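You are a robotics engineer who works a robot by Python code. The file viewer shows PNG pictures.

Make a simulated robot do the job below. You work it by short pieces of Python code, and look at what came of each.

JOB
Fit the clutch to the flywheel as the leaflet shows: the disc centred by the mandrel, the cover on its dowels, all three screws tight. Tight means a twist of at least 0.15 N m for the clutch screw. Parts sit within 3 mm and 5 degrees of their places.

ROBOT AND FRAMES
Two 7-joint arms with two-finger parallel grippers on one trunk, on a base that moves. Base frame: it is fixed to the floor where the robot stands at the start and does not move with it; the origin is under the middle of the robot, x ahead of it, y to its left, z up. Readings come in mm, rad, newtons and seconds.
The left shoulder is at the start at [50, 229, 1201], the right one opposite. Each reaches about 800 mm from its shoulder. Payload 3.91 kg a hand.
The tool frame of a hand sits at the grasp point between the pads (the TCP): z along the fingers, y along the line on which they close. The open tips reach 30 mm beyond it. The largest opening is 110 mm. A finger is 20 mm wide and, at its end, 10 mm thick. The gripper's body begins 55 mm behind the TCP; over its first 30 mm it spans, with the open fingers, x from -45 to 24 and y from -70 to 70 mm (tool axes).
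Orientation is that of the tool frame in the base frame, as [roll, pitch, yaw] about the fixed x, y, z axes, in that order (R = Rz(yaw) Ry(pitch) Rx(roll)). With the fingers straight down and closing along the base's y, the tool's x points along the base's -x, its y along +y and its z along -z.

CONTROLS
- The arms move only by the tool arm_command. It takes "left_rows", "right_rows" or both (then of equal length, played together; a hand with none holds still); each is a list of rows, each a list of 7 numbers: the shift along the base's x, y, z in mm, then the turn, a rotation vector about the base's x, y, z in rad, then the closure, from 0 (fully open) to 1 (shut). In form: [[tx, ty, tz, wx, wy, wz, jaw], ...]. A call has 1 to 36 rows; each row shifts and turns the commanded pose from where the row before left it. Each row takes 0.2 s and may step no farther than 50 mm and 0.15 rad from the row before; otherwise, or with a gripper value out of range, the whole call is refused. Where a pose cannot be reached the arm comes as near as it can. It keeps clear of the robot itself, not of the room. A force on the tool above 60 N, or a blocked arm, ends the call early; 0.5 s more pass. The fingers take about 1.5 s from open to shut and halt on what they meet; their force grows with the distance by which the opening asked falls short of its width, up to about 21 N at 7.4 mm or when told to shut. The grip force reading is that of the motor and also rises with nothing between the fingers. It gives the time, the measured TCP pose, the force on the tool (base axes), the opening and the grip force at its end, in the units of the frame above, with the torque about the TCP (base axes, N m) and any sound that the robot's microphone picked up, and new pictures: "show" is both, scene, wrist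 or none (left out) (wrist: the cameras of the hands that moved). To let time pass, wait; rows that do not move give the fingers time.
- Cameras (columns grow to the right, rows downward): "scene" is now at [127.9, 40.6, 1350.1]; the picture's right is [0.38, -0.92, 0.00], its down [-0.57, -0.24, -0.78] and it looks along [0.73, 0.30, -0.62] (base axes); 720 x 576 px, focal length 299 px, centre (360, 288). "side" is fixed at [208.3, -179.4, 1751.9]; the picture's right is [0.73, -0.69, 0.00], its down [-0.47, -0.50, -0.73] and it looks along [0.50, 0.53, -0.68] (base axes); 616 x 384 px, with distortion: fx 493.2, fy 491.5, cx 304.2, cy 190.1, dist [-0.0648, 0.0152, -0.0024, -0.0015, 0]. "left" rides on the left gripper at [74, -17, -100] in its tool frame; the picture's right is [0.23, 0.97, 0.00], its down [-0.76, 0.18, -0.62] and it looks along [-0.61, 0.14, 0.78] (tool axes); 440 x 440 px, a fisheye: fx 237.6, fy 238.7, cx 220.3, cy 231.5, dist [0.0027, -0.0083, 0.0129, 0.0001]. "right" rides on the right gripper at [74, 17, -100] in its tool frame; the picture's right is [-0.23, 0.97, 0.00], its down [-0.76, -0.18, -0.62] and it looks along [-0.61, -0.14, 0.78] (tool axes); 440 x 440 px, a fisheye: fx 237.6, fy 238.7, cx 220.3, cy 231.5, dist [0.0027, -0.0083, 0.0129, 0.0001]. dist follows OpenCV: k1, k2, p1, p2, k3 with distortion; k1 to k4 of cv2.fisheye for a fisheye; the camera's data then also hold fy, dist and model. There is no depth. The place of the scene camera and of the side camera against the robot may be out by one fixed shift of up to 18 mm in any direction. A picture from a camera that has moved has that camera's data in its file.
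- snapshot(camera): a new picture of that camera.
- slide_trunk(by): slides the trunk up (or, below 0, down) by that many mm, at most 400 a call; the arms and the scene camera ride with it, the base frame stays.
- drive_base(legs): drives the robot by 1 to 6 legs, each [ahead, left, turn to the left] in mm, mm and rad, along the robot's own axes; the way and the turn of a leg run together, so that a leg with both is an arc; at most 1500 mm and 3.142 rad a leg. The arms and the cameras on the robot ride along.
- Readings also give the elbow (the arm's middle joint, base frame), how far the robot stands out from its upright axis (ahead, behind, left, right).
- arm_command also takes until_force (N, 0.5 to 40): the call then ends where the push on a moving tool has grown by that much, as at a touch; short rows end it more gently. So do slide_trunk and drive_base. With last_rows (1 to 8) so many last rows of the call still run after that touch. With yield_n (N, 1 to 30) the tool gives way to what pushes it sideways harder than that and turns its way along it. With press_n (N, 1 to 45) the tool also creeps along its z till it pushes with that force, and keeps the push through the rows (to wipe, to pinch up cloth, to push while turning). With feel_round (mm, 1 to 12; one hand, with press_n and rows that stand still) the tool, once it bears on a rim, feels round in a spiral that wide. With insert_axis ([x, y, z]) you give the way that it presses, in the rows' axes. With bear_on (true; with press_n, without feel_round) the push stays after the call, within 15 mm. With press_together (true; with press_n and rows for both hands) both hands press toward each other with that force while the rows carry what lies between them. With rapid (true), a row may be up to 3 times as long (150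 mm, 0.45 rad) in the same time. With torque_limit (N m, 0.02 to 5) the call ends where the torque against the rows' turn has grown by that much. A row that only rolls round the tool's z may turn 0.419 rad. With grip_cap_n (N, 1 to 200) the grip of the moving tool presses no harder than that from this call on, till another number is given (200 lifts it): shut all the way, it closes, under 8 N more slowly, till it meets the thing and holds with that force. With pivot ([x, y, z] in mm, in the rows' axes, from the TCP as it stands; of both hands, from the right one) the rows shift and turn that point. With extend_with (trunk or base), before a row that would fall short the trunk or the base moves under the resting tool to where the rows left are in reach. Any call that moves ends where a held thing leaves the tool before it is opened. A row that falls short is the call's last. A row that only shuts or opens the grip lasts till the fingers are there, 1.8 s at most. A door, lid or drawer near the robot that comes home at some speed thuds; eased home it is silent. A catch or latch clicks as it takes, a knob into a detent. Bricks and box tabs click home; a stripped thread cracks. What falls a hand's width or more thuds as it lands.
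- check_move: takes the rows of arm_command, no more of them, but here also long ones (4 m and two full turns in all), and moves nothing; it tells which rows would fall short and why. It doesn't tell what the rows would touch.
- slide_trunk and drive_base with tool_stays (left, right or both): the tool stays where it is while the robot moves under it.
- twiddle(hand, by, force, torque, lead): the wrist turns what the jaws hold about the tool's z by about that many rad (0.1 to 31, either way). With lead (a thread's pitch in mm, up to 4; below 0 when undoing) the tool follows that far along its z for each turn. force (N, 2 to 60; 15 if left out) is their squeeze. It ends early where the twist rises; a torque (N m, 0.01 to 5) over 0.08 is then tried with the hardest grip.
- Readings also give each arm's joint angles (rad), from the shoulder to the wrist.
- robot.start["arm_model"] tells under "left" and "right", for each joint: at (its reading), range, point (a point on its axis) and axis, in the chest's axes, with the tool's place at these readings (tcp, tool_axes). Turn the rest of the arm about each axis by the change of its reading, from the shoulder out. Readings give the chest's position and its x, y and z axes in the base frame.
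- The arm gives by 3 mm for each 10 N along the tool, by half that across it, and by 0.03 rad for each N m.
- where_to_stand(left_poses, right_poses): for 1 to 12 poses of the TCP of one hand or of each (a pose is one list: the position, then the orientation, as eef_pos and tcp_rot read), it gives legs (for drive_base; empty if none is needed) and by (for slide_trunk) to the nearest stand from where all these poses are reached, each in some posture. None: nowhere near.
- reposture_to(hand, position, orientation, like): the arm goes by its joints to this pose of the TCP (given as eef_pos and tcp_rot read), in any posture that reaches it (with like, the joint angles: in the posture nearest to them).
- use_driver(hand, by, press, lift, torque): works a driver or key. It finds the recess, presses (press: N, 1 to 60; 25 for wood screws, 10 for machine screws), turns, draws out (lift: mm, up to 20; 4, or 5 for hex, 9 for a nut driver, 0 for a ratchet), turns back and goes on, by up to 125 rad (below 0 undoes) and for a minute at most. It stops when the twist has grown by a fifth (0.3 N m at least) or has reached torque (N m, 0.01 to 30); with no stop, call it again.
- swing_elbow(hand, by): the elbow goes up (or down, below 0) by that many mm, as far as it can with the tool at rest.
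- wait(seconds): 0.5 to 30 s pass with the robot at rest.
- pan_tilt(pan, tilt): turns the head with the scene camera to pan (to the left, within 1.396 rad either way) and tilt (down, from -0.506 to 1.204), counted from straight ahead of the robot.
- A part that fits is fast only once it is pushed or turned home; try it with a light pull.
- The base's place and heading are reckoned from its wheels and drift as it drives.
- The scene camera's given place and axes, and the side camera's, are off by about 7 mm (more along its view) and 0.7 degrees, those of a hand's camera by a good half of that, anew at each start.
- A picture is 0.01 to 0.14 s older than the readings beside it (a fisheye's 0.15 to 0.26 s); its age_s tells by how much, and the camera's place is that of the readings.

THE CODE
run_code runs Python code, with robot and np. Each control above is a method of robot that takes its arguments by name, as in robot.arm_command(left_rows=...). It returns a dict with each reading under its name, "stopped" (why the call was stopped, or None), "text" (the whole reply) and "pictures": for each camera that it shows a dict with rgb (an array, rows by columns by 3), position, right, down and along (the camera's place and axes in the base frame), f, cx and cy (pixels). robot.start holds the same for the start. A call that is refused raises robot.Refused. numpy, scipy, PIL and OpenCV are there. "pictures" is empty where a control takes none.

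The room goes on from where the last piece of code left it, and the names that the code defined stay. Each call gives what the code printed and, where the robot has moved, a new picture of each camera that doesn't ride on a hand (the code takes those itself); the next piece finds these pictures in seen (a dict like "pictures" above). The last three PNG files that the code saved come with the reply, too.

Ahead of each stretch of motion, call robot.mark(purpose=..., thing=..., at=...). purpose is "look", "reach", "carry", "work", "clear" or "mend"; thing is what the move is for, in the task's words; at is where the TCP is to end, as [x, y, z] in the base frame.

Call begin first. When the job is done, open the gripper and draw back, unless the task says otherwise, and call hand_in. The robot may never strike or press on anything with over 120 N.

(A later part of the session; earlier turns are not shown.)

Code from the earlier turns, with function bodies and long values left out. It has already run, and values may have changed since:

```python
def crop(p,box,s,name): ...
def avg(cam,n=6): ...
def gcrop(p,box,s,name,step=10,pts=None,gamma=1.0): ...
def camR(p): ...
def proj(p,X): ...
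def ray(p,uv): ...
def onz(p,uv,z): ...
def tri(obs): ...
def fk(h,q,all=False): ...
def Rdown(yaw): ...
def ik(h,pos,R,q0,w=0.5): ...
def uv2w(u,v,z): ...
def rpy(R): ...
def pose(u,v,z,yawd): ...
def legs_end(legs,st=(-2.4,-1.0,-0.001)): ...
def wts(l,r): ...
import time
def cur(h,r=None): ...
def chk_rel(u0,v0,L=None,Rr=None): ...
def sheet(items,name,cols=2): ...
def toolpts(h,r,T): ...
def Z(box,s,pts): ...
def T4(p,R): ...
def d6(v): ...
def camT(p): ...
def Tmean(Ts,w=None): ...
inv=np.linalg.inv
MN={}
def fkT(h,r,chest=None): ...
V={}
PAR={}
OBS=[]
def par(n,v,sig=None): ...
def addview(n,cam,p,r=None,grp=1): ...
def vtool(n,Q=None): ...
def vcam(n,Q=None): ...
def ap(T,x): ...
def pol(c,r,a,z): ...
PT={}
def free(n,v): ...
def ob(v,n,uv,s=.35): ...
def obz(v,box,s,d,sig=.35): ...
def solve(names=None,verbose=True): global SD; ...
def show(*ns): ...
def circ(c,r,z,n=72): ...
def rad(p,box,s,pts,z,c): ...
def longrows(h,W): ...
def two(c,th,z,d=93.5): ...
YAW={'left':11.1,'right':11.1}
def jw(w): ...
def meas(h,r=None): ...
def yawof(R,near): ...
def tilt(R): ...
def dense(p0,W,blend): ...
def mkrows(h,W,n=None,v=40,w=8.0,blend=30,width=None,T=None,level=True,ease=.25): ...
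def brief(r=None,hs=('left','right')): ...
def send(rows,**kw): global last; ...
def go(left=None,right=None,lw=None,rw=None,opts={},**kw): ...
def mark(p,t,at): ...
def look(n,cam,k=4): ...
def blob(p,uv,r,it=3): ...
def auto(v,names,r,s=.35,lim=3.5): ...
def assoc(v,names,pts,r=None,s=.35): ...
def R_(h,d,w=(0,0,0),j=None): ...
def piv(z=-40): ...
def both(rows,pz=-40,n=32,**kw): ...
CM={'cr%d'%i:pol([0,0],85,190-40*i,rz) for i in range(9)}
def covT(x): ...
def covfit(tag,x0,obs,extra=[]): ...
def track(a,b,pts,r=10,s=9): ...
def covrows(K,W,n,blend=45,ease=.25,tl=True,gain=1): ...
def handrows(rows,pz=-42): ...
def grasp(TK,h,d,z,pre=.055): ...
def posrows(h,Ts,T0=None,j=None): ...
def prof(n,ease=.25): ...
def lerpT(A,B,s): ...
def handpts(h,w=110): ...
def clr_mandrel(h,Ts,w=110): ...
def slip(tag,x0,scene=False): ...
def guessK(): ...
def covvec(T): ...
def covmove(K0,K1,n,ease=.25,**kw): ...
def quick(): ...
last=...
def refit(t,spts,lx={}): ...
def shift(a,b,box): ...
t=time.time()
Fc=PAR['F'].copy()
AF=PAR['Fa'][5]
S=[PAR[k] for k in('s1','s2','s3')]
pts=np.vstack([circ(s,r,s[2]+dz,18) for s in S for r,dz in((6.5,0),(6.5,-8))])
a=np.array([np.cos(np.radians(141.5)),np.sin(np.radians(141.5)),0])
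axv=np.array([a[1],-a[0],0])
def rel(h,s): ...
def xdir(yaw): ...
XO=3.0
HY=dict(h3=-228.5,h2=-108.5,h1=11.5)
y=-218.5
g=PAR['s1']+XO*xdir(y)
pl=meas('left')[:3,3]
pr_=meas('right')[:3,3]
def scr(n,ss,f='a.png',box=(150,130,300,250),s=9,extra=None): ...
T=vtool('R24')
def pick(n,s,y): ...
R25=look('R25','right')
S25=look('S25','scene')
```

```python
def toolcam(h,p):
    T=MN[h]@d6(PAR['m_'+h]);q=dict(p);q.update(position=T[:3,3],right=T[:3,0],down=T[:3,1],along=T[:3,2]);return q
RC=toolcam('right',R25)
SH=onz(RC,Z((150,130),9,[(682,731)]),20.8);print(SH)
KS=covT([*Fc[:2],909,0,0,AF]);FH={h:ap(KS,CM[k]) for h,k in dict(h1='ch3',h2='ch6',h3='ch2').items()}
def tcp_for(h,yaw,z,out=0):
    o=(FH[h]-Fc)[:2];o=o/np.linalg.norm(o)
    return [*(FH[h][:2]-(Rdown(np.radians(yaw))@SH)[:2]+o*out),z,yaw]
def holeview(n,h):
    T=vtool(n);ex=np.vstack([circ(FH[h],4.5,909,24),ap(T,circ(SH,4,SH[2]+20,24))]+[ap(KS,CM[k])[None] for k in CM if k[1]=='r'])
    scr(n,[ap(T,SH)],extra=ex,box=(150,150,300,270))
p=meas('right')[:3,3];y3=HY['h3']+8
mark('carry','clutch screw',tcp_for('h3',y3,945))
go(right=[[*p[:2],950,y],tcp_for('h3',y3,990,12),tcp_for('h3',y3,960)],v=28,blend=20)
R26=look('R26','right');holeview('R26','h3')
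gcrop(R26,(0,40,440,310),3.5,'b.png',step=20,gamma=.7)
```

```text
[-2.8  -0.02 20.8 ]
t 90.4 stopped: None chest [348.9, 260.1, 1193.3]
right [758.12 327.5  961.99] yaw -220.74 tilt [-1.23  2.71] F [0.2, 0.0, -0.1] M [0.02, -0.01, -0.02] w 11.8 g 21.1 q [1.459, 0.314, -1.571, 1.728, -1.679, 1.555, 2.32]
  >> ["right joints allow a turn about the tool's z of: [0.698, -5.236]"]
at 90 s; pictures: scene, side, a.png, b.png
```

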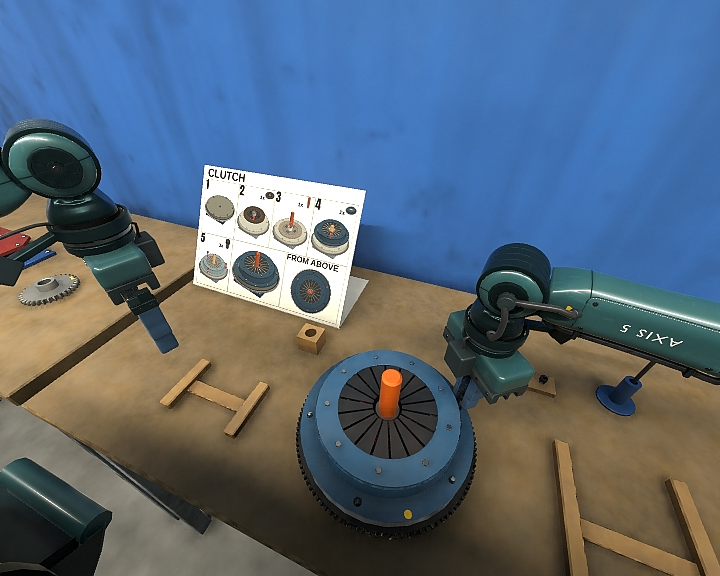

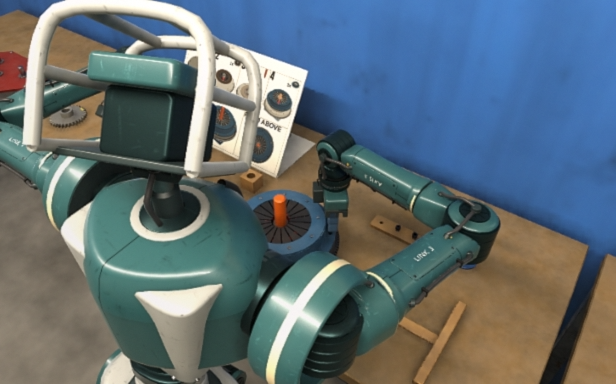

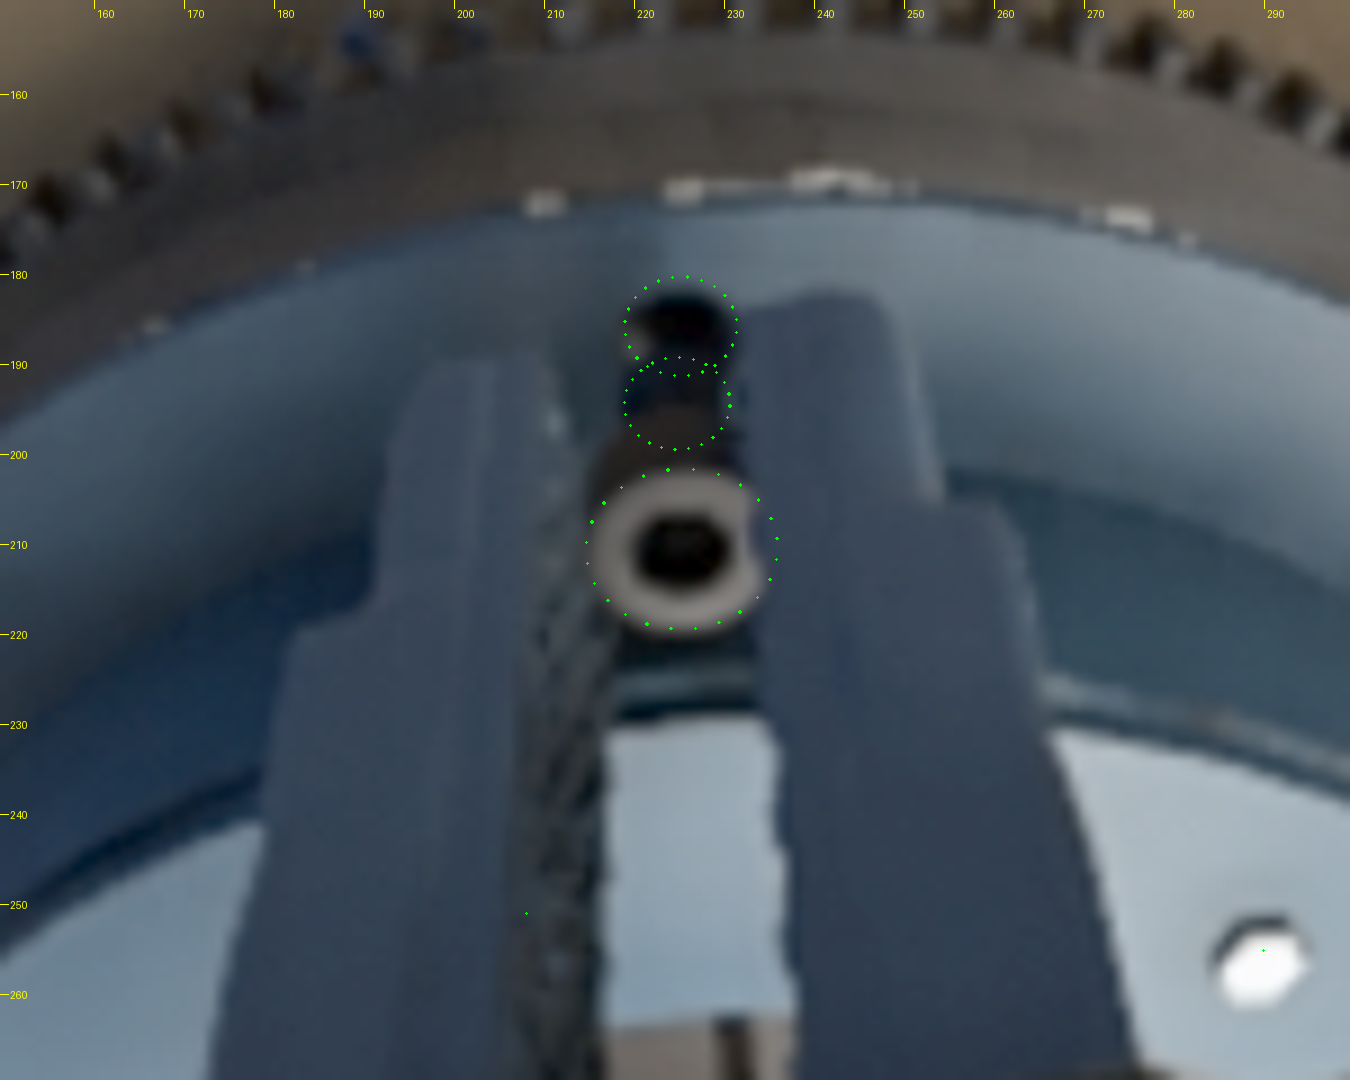

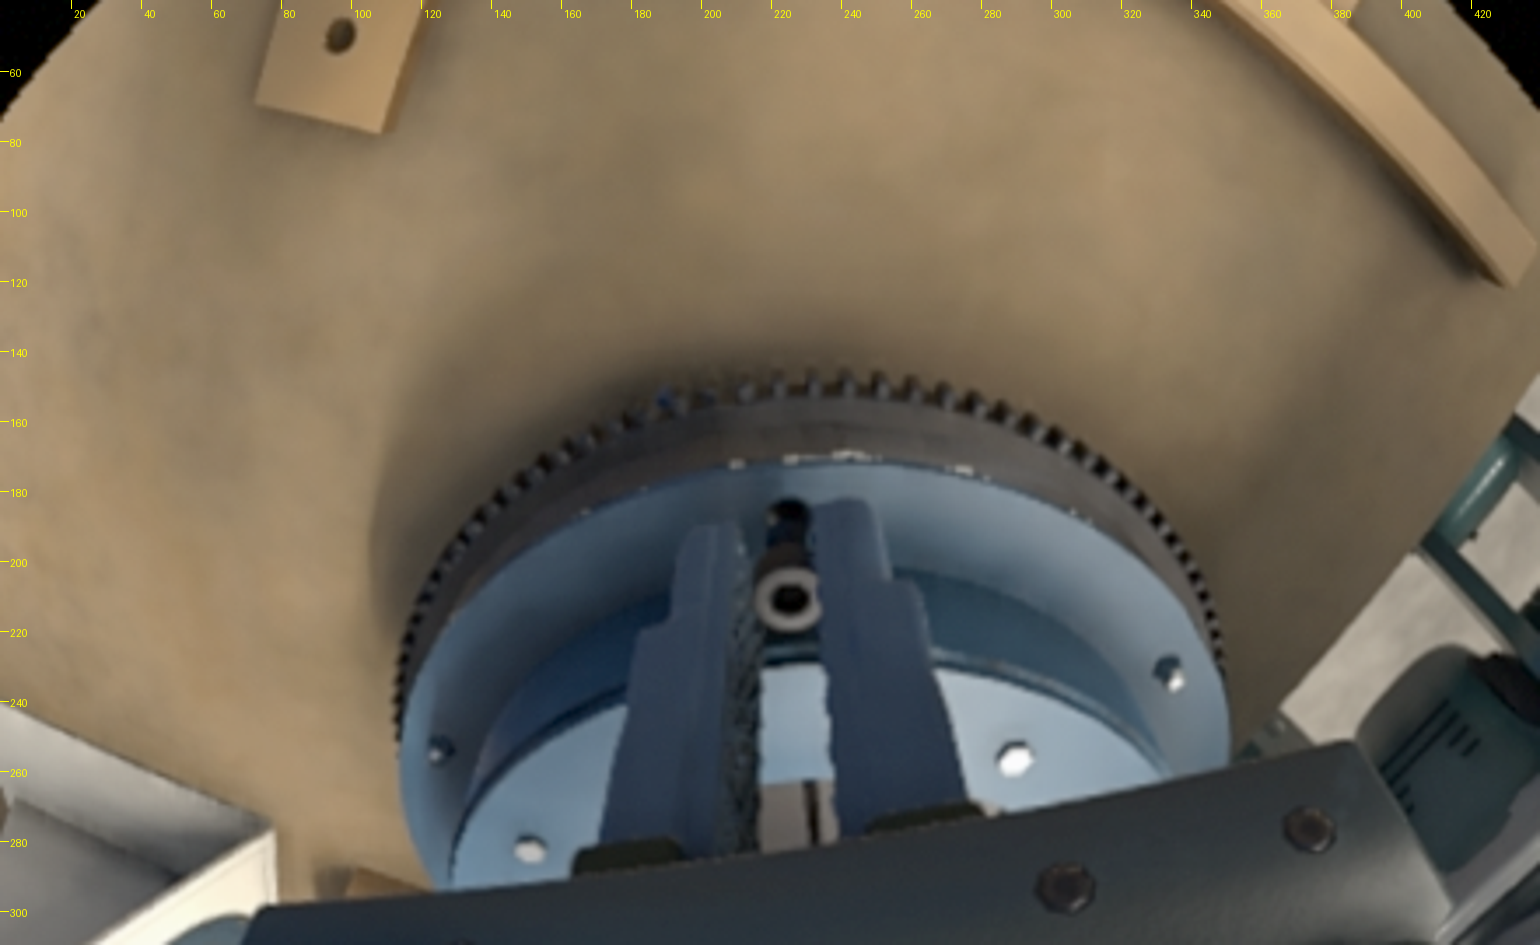

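```python
for k in CM: PT['KS'+k]=lambda Q,k=k:ap(KS,CM[k])
ksn=['KS'+k for k in CM]
def holefit(n,h,pts):
    assoc(n,ksn,pts,s=.4);solve(['v_'+n],False);T=vtool(n);tip=ap(T,SH+[0,0,20]);e=FH[h]-tip
    print('v',PAR['v_'+n],'tcp',T[:3,3],'tip',tip,'err',e);return e
e=holefit('R26','h3',Z((150,150),9,[(680,341),(1261,970)])+Z((0,40),3.5,[(531,852)]))
def insert(e,g=.85):
    dz=e[2]+3
    send({'right':[R_('right',[e[0]*g/2,e[1]*g/2,dz/2])]*2+[R_('right',[0,0,-2])]*7},until_force=6)
    print('tip',ap(meas('right'),SH+[0,0,20]))
insert(e)
R27=look('R27','right');holeview('R27','h3')
```

```text
v [ 1.14  0.21  0.59 -0.01  0.12  0.14] tcp [758.74 327.04 961.51] tip [756.53 328.79 920.71] err [ -1.06   0.5  -11.71]
t 93.0 stopped: stopped in row 9 (right hand): the force on the tool changed by as much as was asked; the commanded pose now lies on the row's line, as far along as the tool got chest [348.9, 260.2, 1193.2]
right [757.15 327.98 941.64] yaw -220.73 tilt [-2.72  3.01] F [-0.1, -0.1, 0.4] M [-0.03, 0.04, 0.0] w 11.8 g 21.0 q [1.426, 0.311, -1.597, 1.719, -1.716, 1.525, 2.318]
  >> ["right joints allow a turn about the tool's z of: [0.698, -5.236]", "stopped in row 9 (right hand): the force on the tool changed by as much as was asked; the commanded pose now lies on the row's line, as far along as the tool got"]
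tip [754.92 329.7  900.85]
at 93 s; pictures: scene, side, a.png
```

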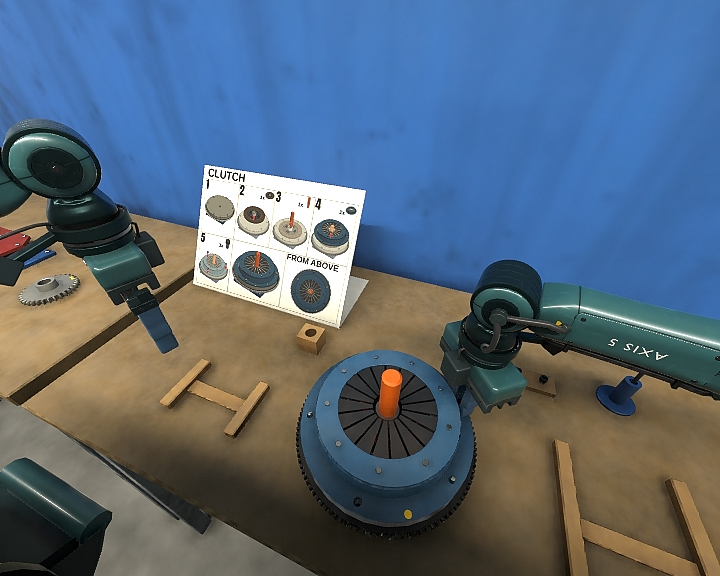

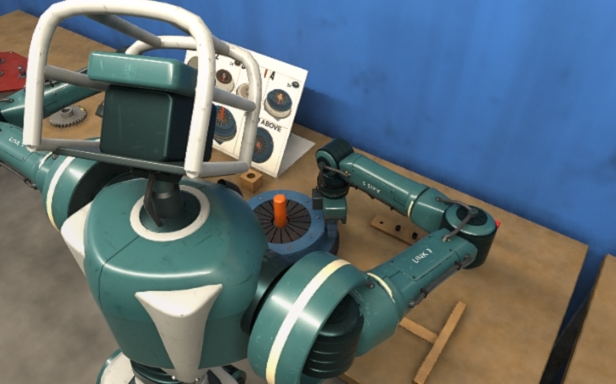

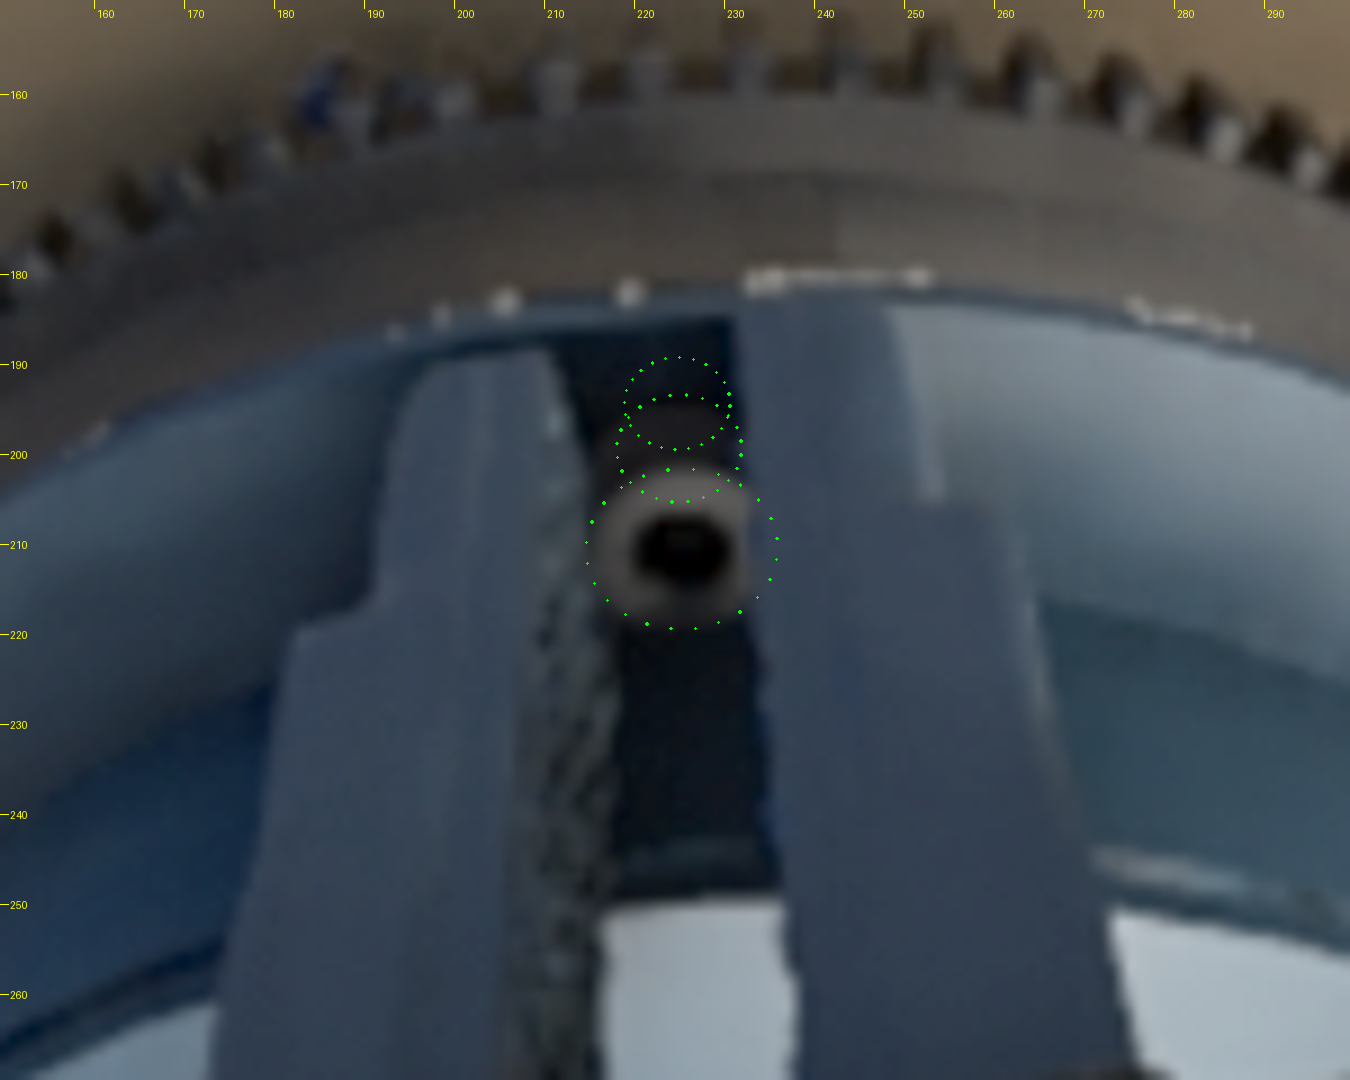

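```python
def leave_to(h,s,y,via=[]):
    p=meas('right')[:3,3];y0=YAW['right'];o=(FH[h]-Fc)[:2];o=o/np.linalg.norm(o)
    mark('clear','clutch screw',[*p[:2],990])
    send({'right':[R_('right',[0,0,0],j=jw(26))]})
    g=PAR[s]+XO*xdir(y);mark('reach','clutch screw',[*g[:2],884])
    go(right=[[*(p[:2]+o*3),1000,y0]]+via+[[*g[:2],960,y],[*g[:2],902,y]],v=32,blend=18)
y=-160
leave_to('h3','s2',y)
R28=look('R28','right');scr('R28',[PAR['s2'],PAR['s3']])
```

```text
t 93.6 stopped: None chest [349.0, 260.2, 1193.3]
right [756.89 327.85 941.76] yaw -220.55 tilt [-0.89 -1.14] F [0.2, -0.5, -0.7] M [0.04, 0.02, -0.02] w 25.8 g 0.2 q [1.426, 0.312, -1.597, 1.724, -1.719, 1.524, 2.32]
  >> ["right joints allow a turn about the tool's z of: [0.698, -5.236]"]
t 96.9 stopped: None chest [348.9, 260.2, 1193.3]
right [924.27 258.   901.62] yaw -160.10 tilt [0.99 1.31] F [-0.6, -0.3, -1.0] M [0.03, -0.03, -0.01] w 25.8 g 0.0 q [1.388, 0.339, -1.592, 1.129, -1.691, 1.422, 0.648]
  >> ["right joints allow a turn about the tool's z of: [2.269, -3.665]"]
at 97 s; pictures: scene, side, a.png
```

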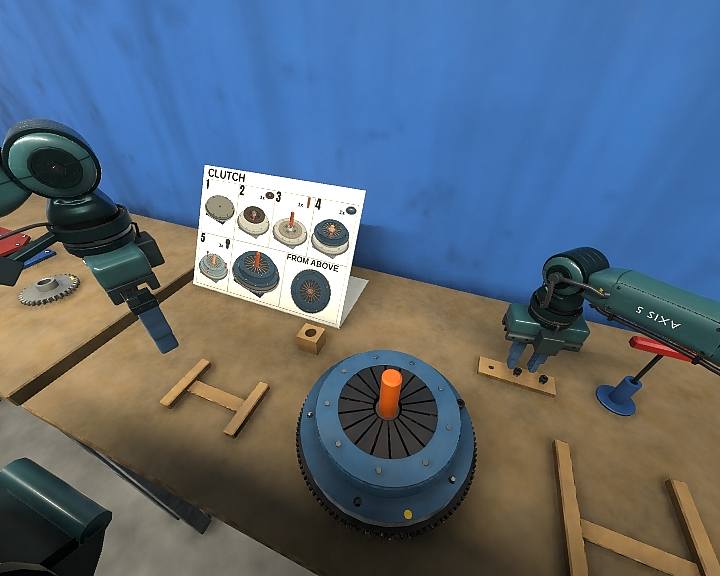

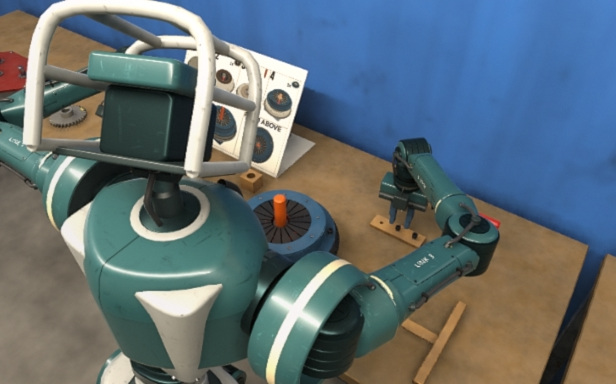

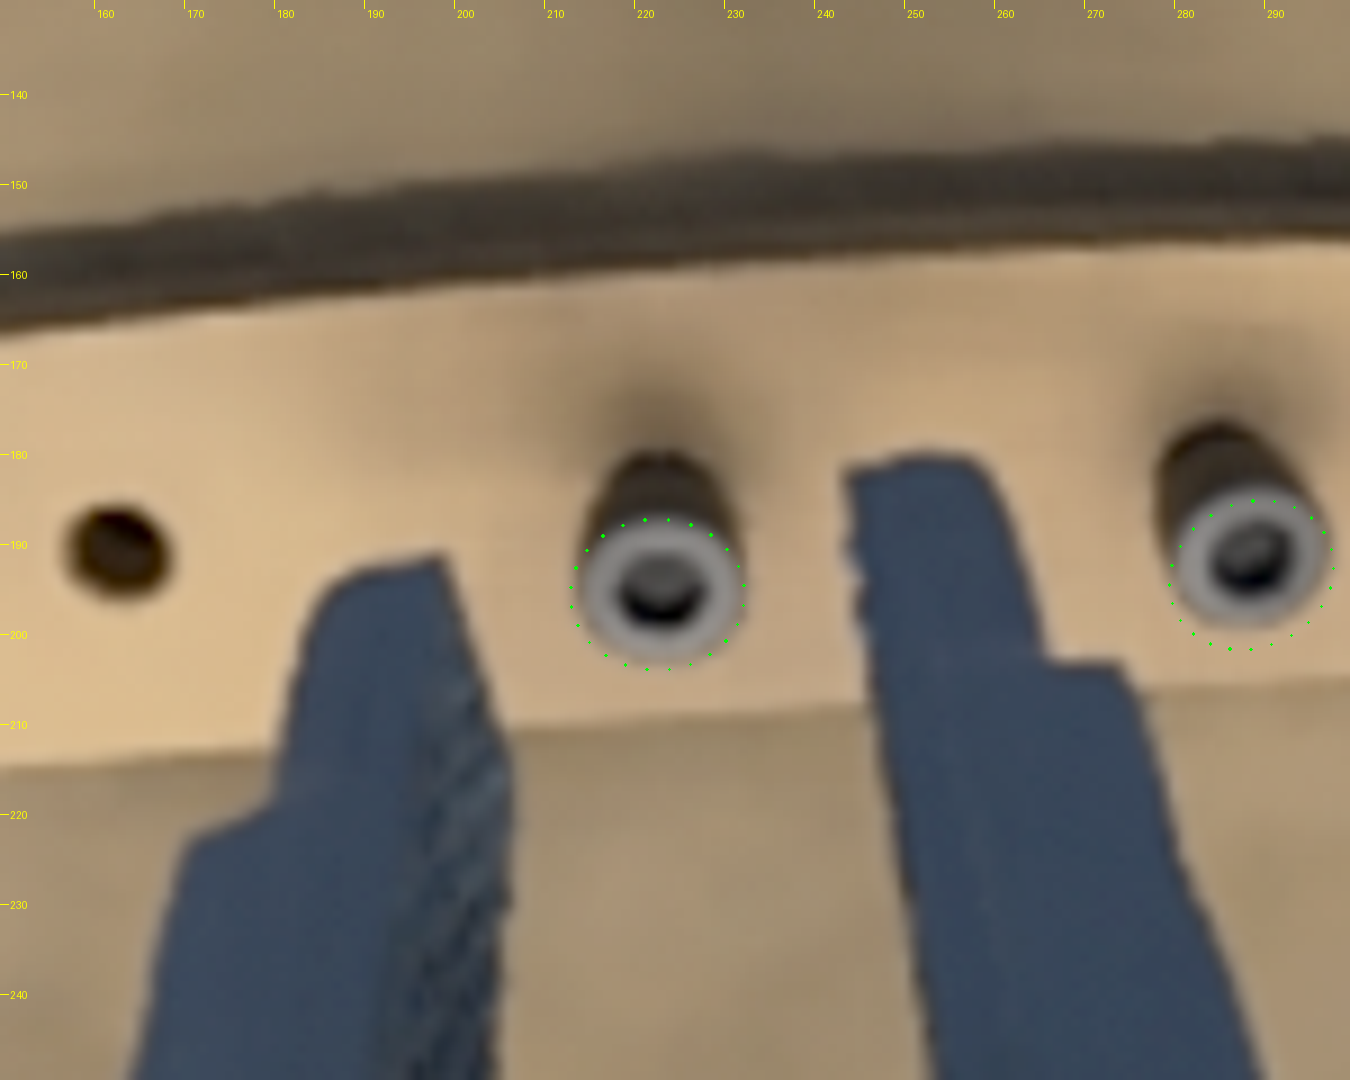

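```python
obz('R28',(150,130),9,dict(s2=(662,591),s3=(1252,559)),.35)
solve(['v_R28','s2','s3'],False);show('s2','s3');print(ap(inv(vtool('R28')),PAR['s2']))
pick('R28','s2',y)
R29=look('R29','right',2)
def darkc(p,uv,r=7):
    a=np.asarray(p['rgb'],float).mean(2);c=np.array(uv,float);yy,xx=np.mgrid[:a.shape[0],:a.shape[1]]
    for i in range(4):
        m=np.hypot(xx-c[0],(yy-c[1])*1.15)<r;v=a[m];lo,hi=np.percentile(v,[5,80]);w=np.clip((lo+.55*(hi-lo)-v)/(.2*(hi-lo))+.5,0,1)
        c=np.array([(xx[m]*w).sum(),(yy[m]*w).sum()])/w.sum()
    return c
c=darkc(R29,(225.3,210.7));SH=onz(RC,c,vtool('R29')[2,3]-862.9);print(c,SH)
if 11<last['right_width']<13 and abs(SH[0]+3)<2:
    p=meas('right')[:3,3];y2=HY['h2']
    mark('carry','clutch screw',tcp_for('h2',y2,942))
    go(right=[[*p[:2],960,y],tcp_for('h2',y2,1012,8),tcp_for('h2',y2,960)],v=30,blend=20)
    R30=look('R30','right');holeview('R30','h2')
    gcrop(R30,(0,40,440,310),3.5,'b.png',step=20,gamma=.7)
```

```text
s2 [921.03 258.7  863.09] +- [0.19 0.17 0.34]
s3 [929.82 214.48 863.12] +- [0.29 0.24 0.34]
[-2.06 -1.16 39.  ]
[  0.11   1.09 -17.54]
t 98.3 stopped: None chest [348.9, 260.2, 1193.3]
right [924.52 260.53 882.54] yaw -160.15 tilt [0.07 2.22] F [0.8, -0.4, -0.8] M [0.02, 0.02, -0.01] w 11.8 g 21.1 q [1.358, 0.318, -1.602, 1.093, -1.705, 1.393, 0.637]
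  >> ["right joints allow a turn about the tool's z of: [2.269, -3.491]"]
[225.6  213.46] [-4.27 -0.16 20.  ]
t 102.8 stopped: None chest [348.9, 260.2, 1193.3]
right [719.02 525.64 960.91] yaw -108.61 tilt [-0.44  1.6 ] F [-1.0, 0.8, -1.0] M [0.0, 0.03, -0.02] w 11.7 g 20.9 q [1.478, -0.365, -1.602, 0.988, -1.642, 1.525, 0.304]
  >> ["right joints allow a turn about the tool's z of: [2.618, -3.316]"]
at 103 s; pictures: scene, side, a.png, b.png
```

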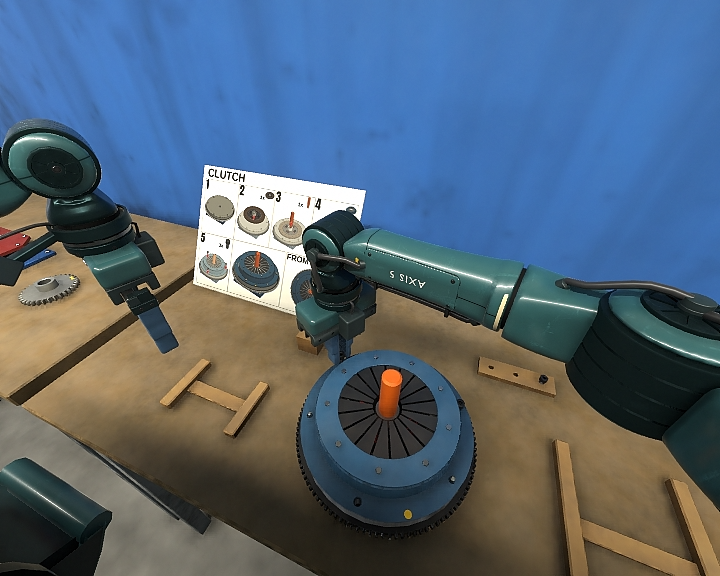

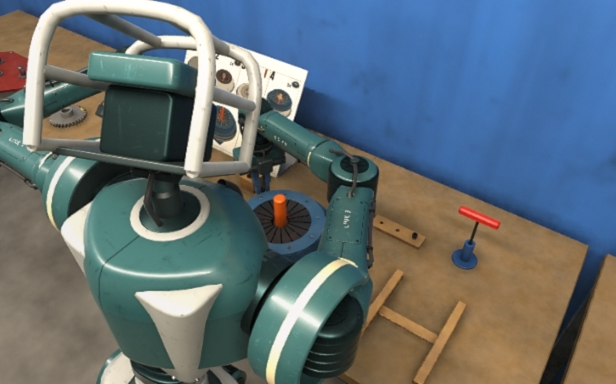

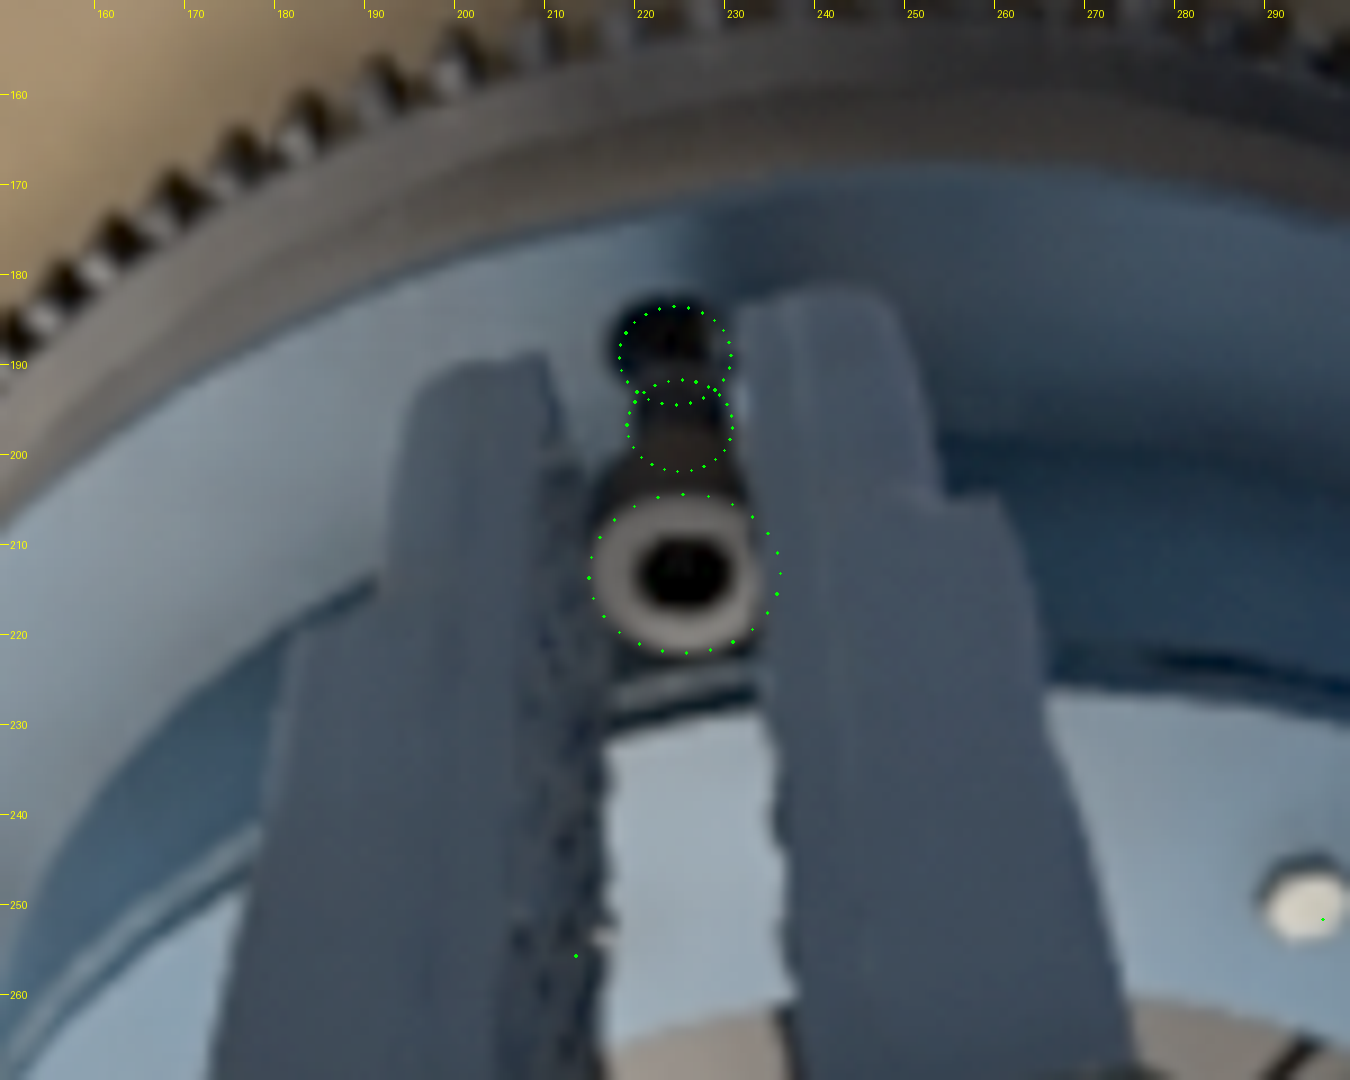

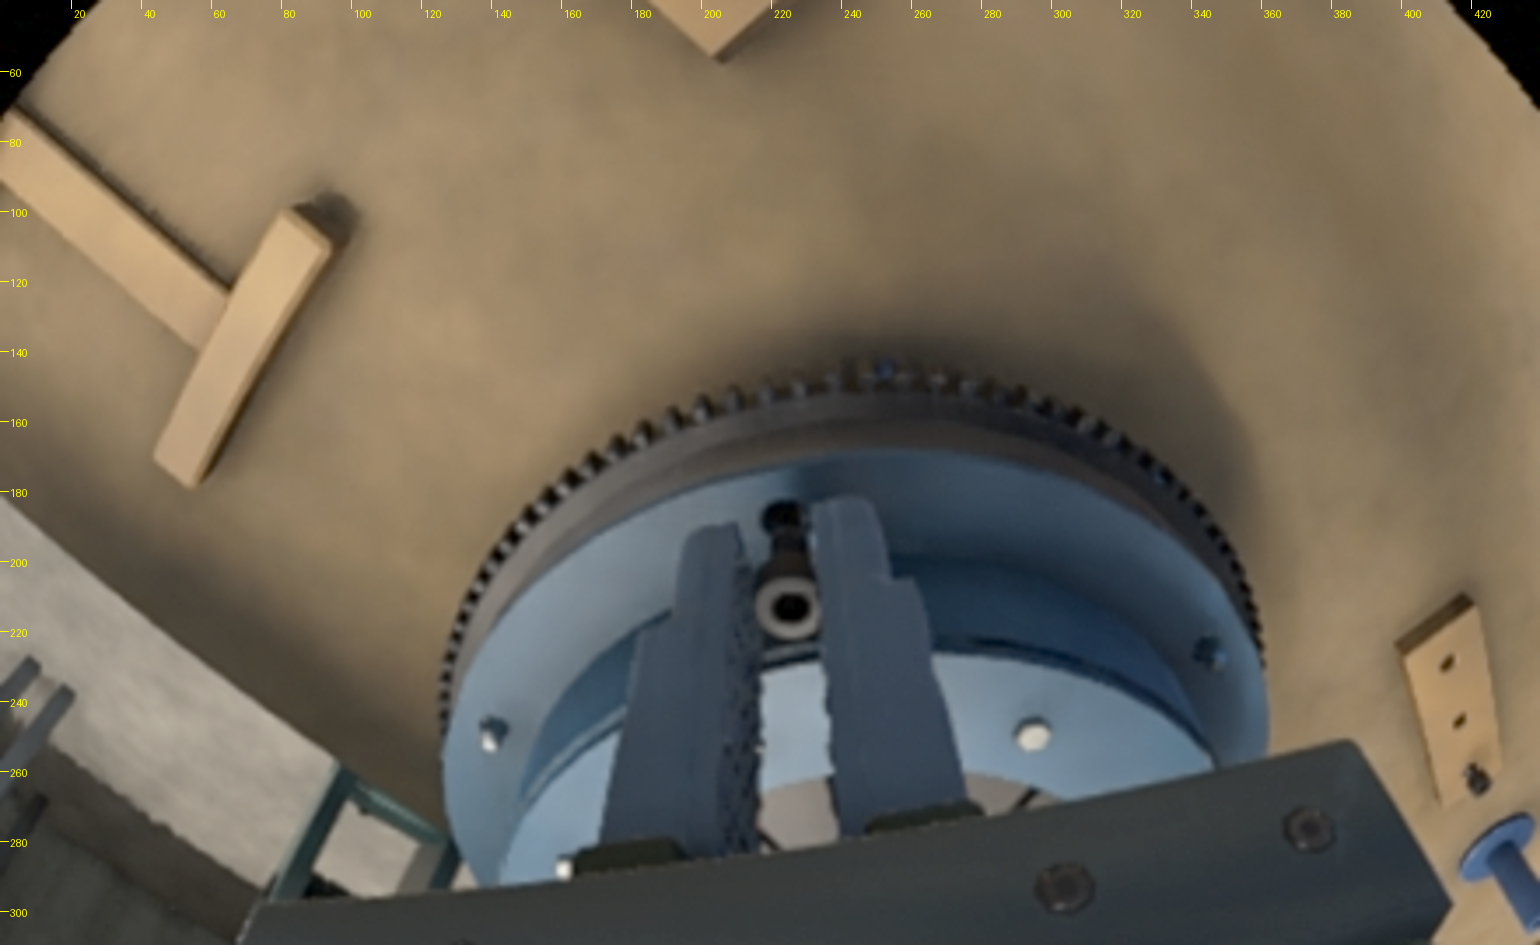

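```python
e=holefit('R30','h2',Z((150,150),9,[(664,343),(1307,907)]))
insert(e)
tip=ap(meas('right'),SH+[0,0,20])
if tip[2]<903:
    y=-60
    leave_to('h2','s3',y,via=[[830,440,1000,-95]])
    R31=look('R31','right');scr('R31',[PAR['s3']])
else:
    R31=look('R31','right');holeview('R31','h2')
```

```text
v [-0.79  0.79 -0.79 -0.03 -0.19 -0.18] tcp [719.11 524.5  961.88] tip [717.53 520.49 921.89] err [ -0.97   0.62 -12.89]
t 105.3 stopped: stopped in row 9 (right hand): the force on the tool changed by as much as was asked; the commanded pose now lies on the row's line, as far along as the tool got chest [348.9, 259.9, 1193.2]
right [717.97 524.24 941.76] yaw -108.66 tilt [-3.15 -0.95] F [0.1, -2.8, 1.0] M [-0.08, -0.06, -0.02] w 11.7 g 20.8 q [1.445, -0.368, -1.632, 0.979, -1.662, 1.496, 0.304]
  >> ["right joints allow a turn about the tool's z of: [2.618, -3.142]", "stopped in row 9 (right hand): the force on the tool changed by as much as was asked; the commanded pose now lies on the row's line, as far along as the tool got"]
tip [716.49 520.13 901.77]
t 105.9 stopped: None chest [348.9, 260.2, 1193.3]
right [718.27 525.91 940.64] yaw -108.59 tilt [-3.93 -1.51] F [0.1, -0.6, 0.0] M [0.0, 0.01, 0.02] w 26.1 g 0.1 q [1.445, -0.372, -1.634, 0.977, -1.662, 1.496, 0.304]
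  >> ["right joints allow a turn about the tool's z of: [2.618, -3.142]"]
t 110.5 stopped: None chest [348.9, 260.2, 1193.3]
right [927.68 216.23 901.29] yaw -59.91 tilt [1.69 3.8 ] F [0.2, 0.5, -0.1] M [-0.01, 0.01, -0.02] w 26.1 g 0.1 q [1.4, 0.449, -1.614, 1.203, -1.669, 1.407, -1.136]
  >> ["right joints allow a turn about the tool's z of: [4.189, -1.745]"]
at 111 s; pictures: scene, side, a.png
```

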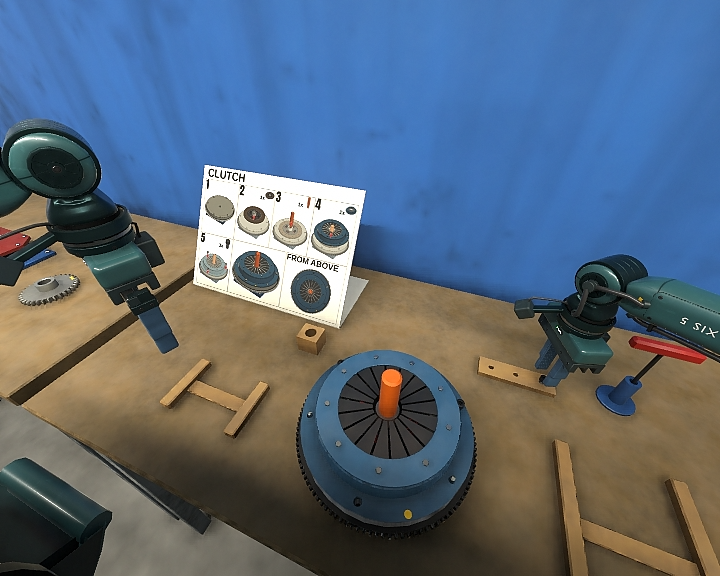

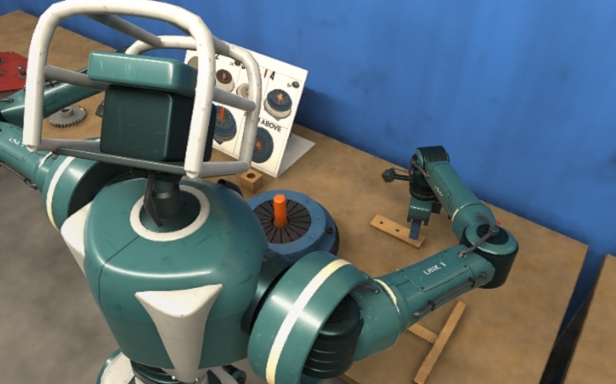

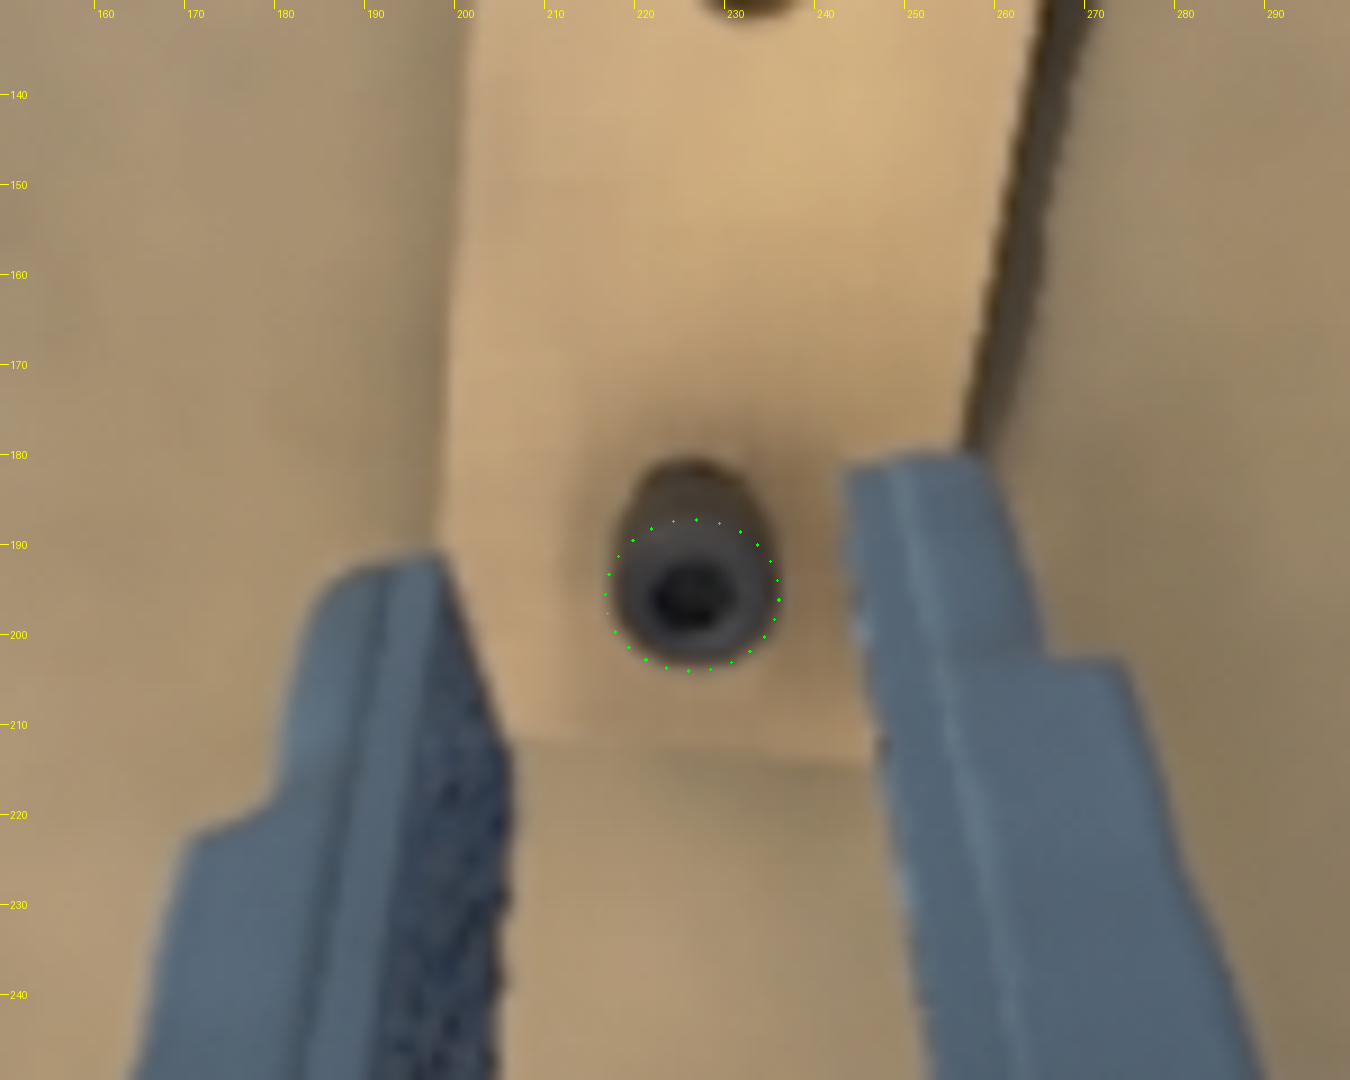

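```python
obz('R31',(150,130),9,dict(s3=(693,596)),.35)
solve(['v_R31'],False);print(ap(inv(vtool('R31')),PAR['s3']))
pick('R31','s3',y)
R32=look('R32','right',2)
c=darkc(R32,(225.3,211));SH=onz(RC,c,vtool('R32')[2,3]-862.9);print(c,SH)
p=meas('right')[:3,3];y1=HY['h1']-6
W=[[*p[:2],975,y],[620,320,1008,-5],tcp_for('h1',y1,1005,6),tcp_for('h1',y1,960)]
rows=mkrows('right',W,v=32,blend=25);ck=robot.check_move(right_rows=rows)['text'];print(ck)
if 11<last['right_width']<13 and abs(SH[0]+3)<2 and ck.startswith('every'):
    mark('carry','clutch screw',tcp_for('h1',y1,942))
    send({'right':rows})
    R33=look('R33','right');holeview('R33','h1')
    gcrop(R33,(0,40,440,310),3.5,'b.png',step=20,gamma=.7)
```

```text
[-2.84  1.13 38.63]
[  0.49   0.55 -17.18]
t 112.1 stopped: None chest [348.8, 260.2, 1193.3]
right [928.79 216.02 884.78] yaw -59.92 tilt [3.36 5.49] F [0.7, 0.8, 1.7] M [0.0, -0.01, 0.0] w 12.0 g 20.7 q [1.372, 0.438, -1.623, 1.176, -1.679, 1.377, -1.148]
  >> ["right joints allow a turn about the tool's z of: [4.189, -1.745]"]
[221.76 211.54] [-3.62 -2.4  21.92]
right hand would fall short: row 19 (row 19: the arm would meet the robot's body; short by 5.0 mm and 0.0 rad; another posture of the arm reaches the last pose; with extend_with the robot looks for a place from which the rows are in reach)
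at 112 s; pictures: scene, side
```

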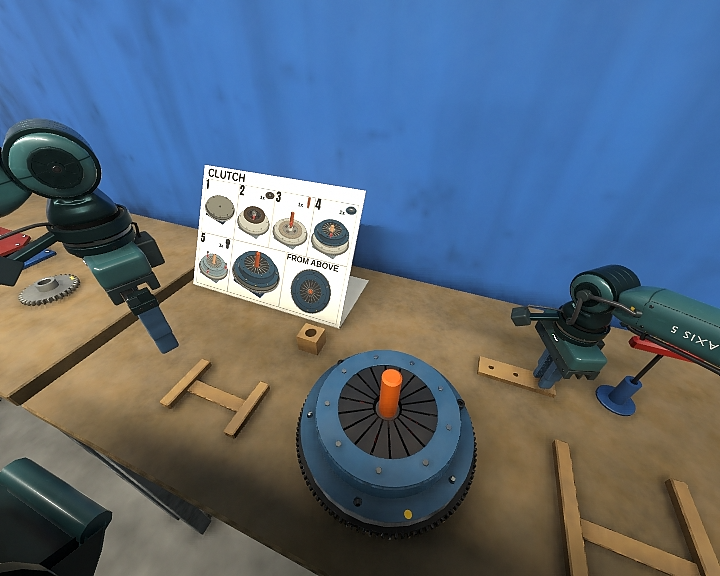

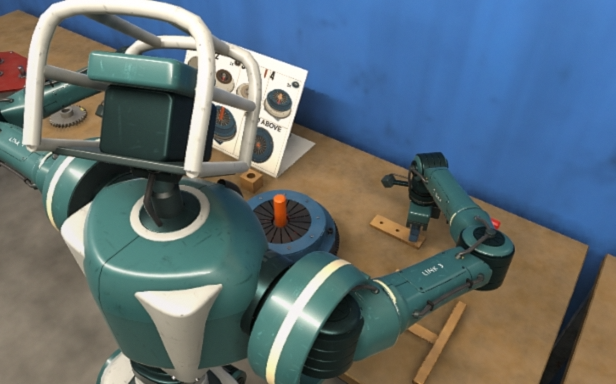

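```python
gcrop(avg('right'),(190,175,260,235),16,'a.png',step=5,gamma=.55)
SH=np.array([-2.8,0,21.5])
for nm_,y1,W in [('a',3.5,lambda y1:[[*p[:2],975,y],[625,310,1000,-35],tcp_for('h1',y1-15,996,2),tcp_for('h1',y1,960)]),('b',5.5,lambda y1:[[*p[:2],975,y],[625,310,998,-35],tcp_for('h1',y1-25,995,0),tcp_for('h1',y1,960)])]:
    rows=mkrows('right',W(y1),v=32,blend=15);print(nm_,len(rows),robot.check_move(right_rows=rows+[R_('right',[-3,0,-22])])['text'])
```

```text
a 24 every row is in reach
b 25 every row is in reach
at 112 s; pictures: scene, side, a.png
```

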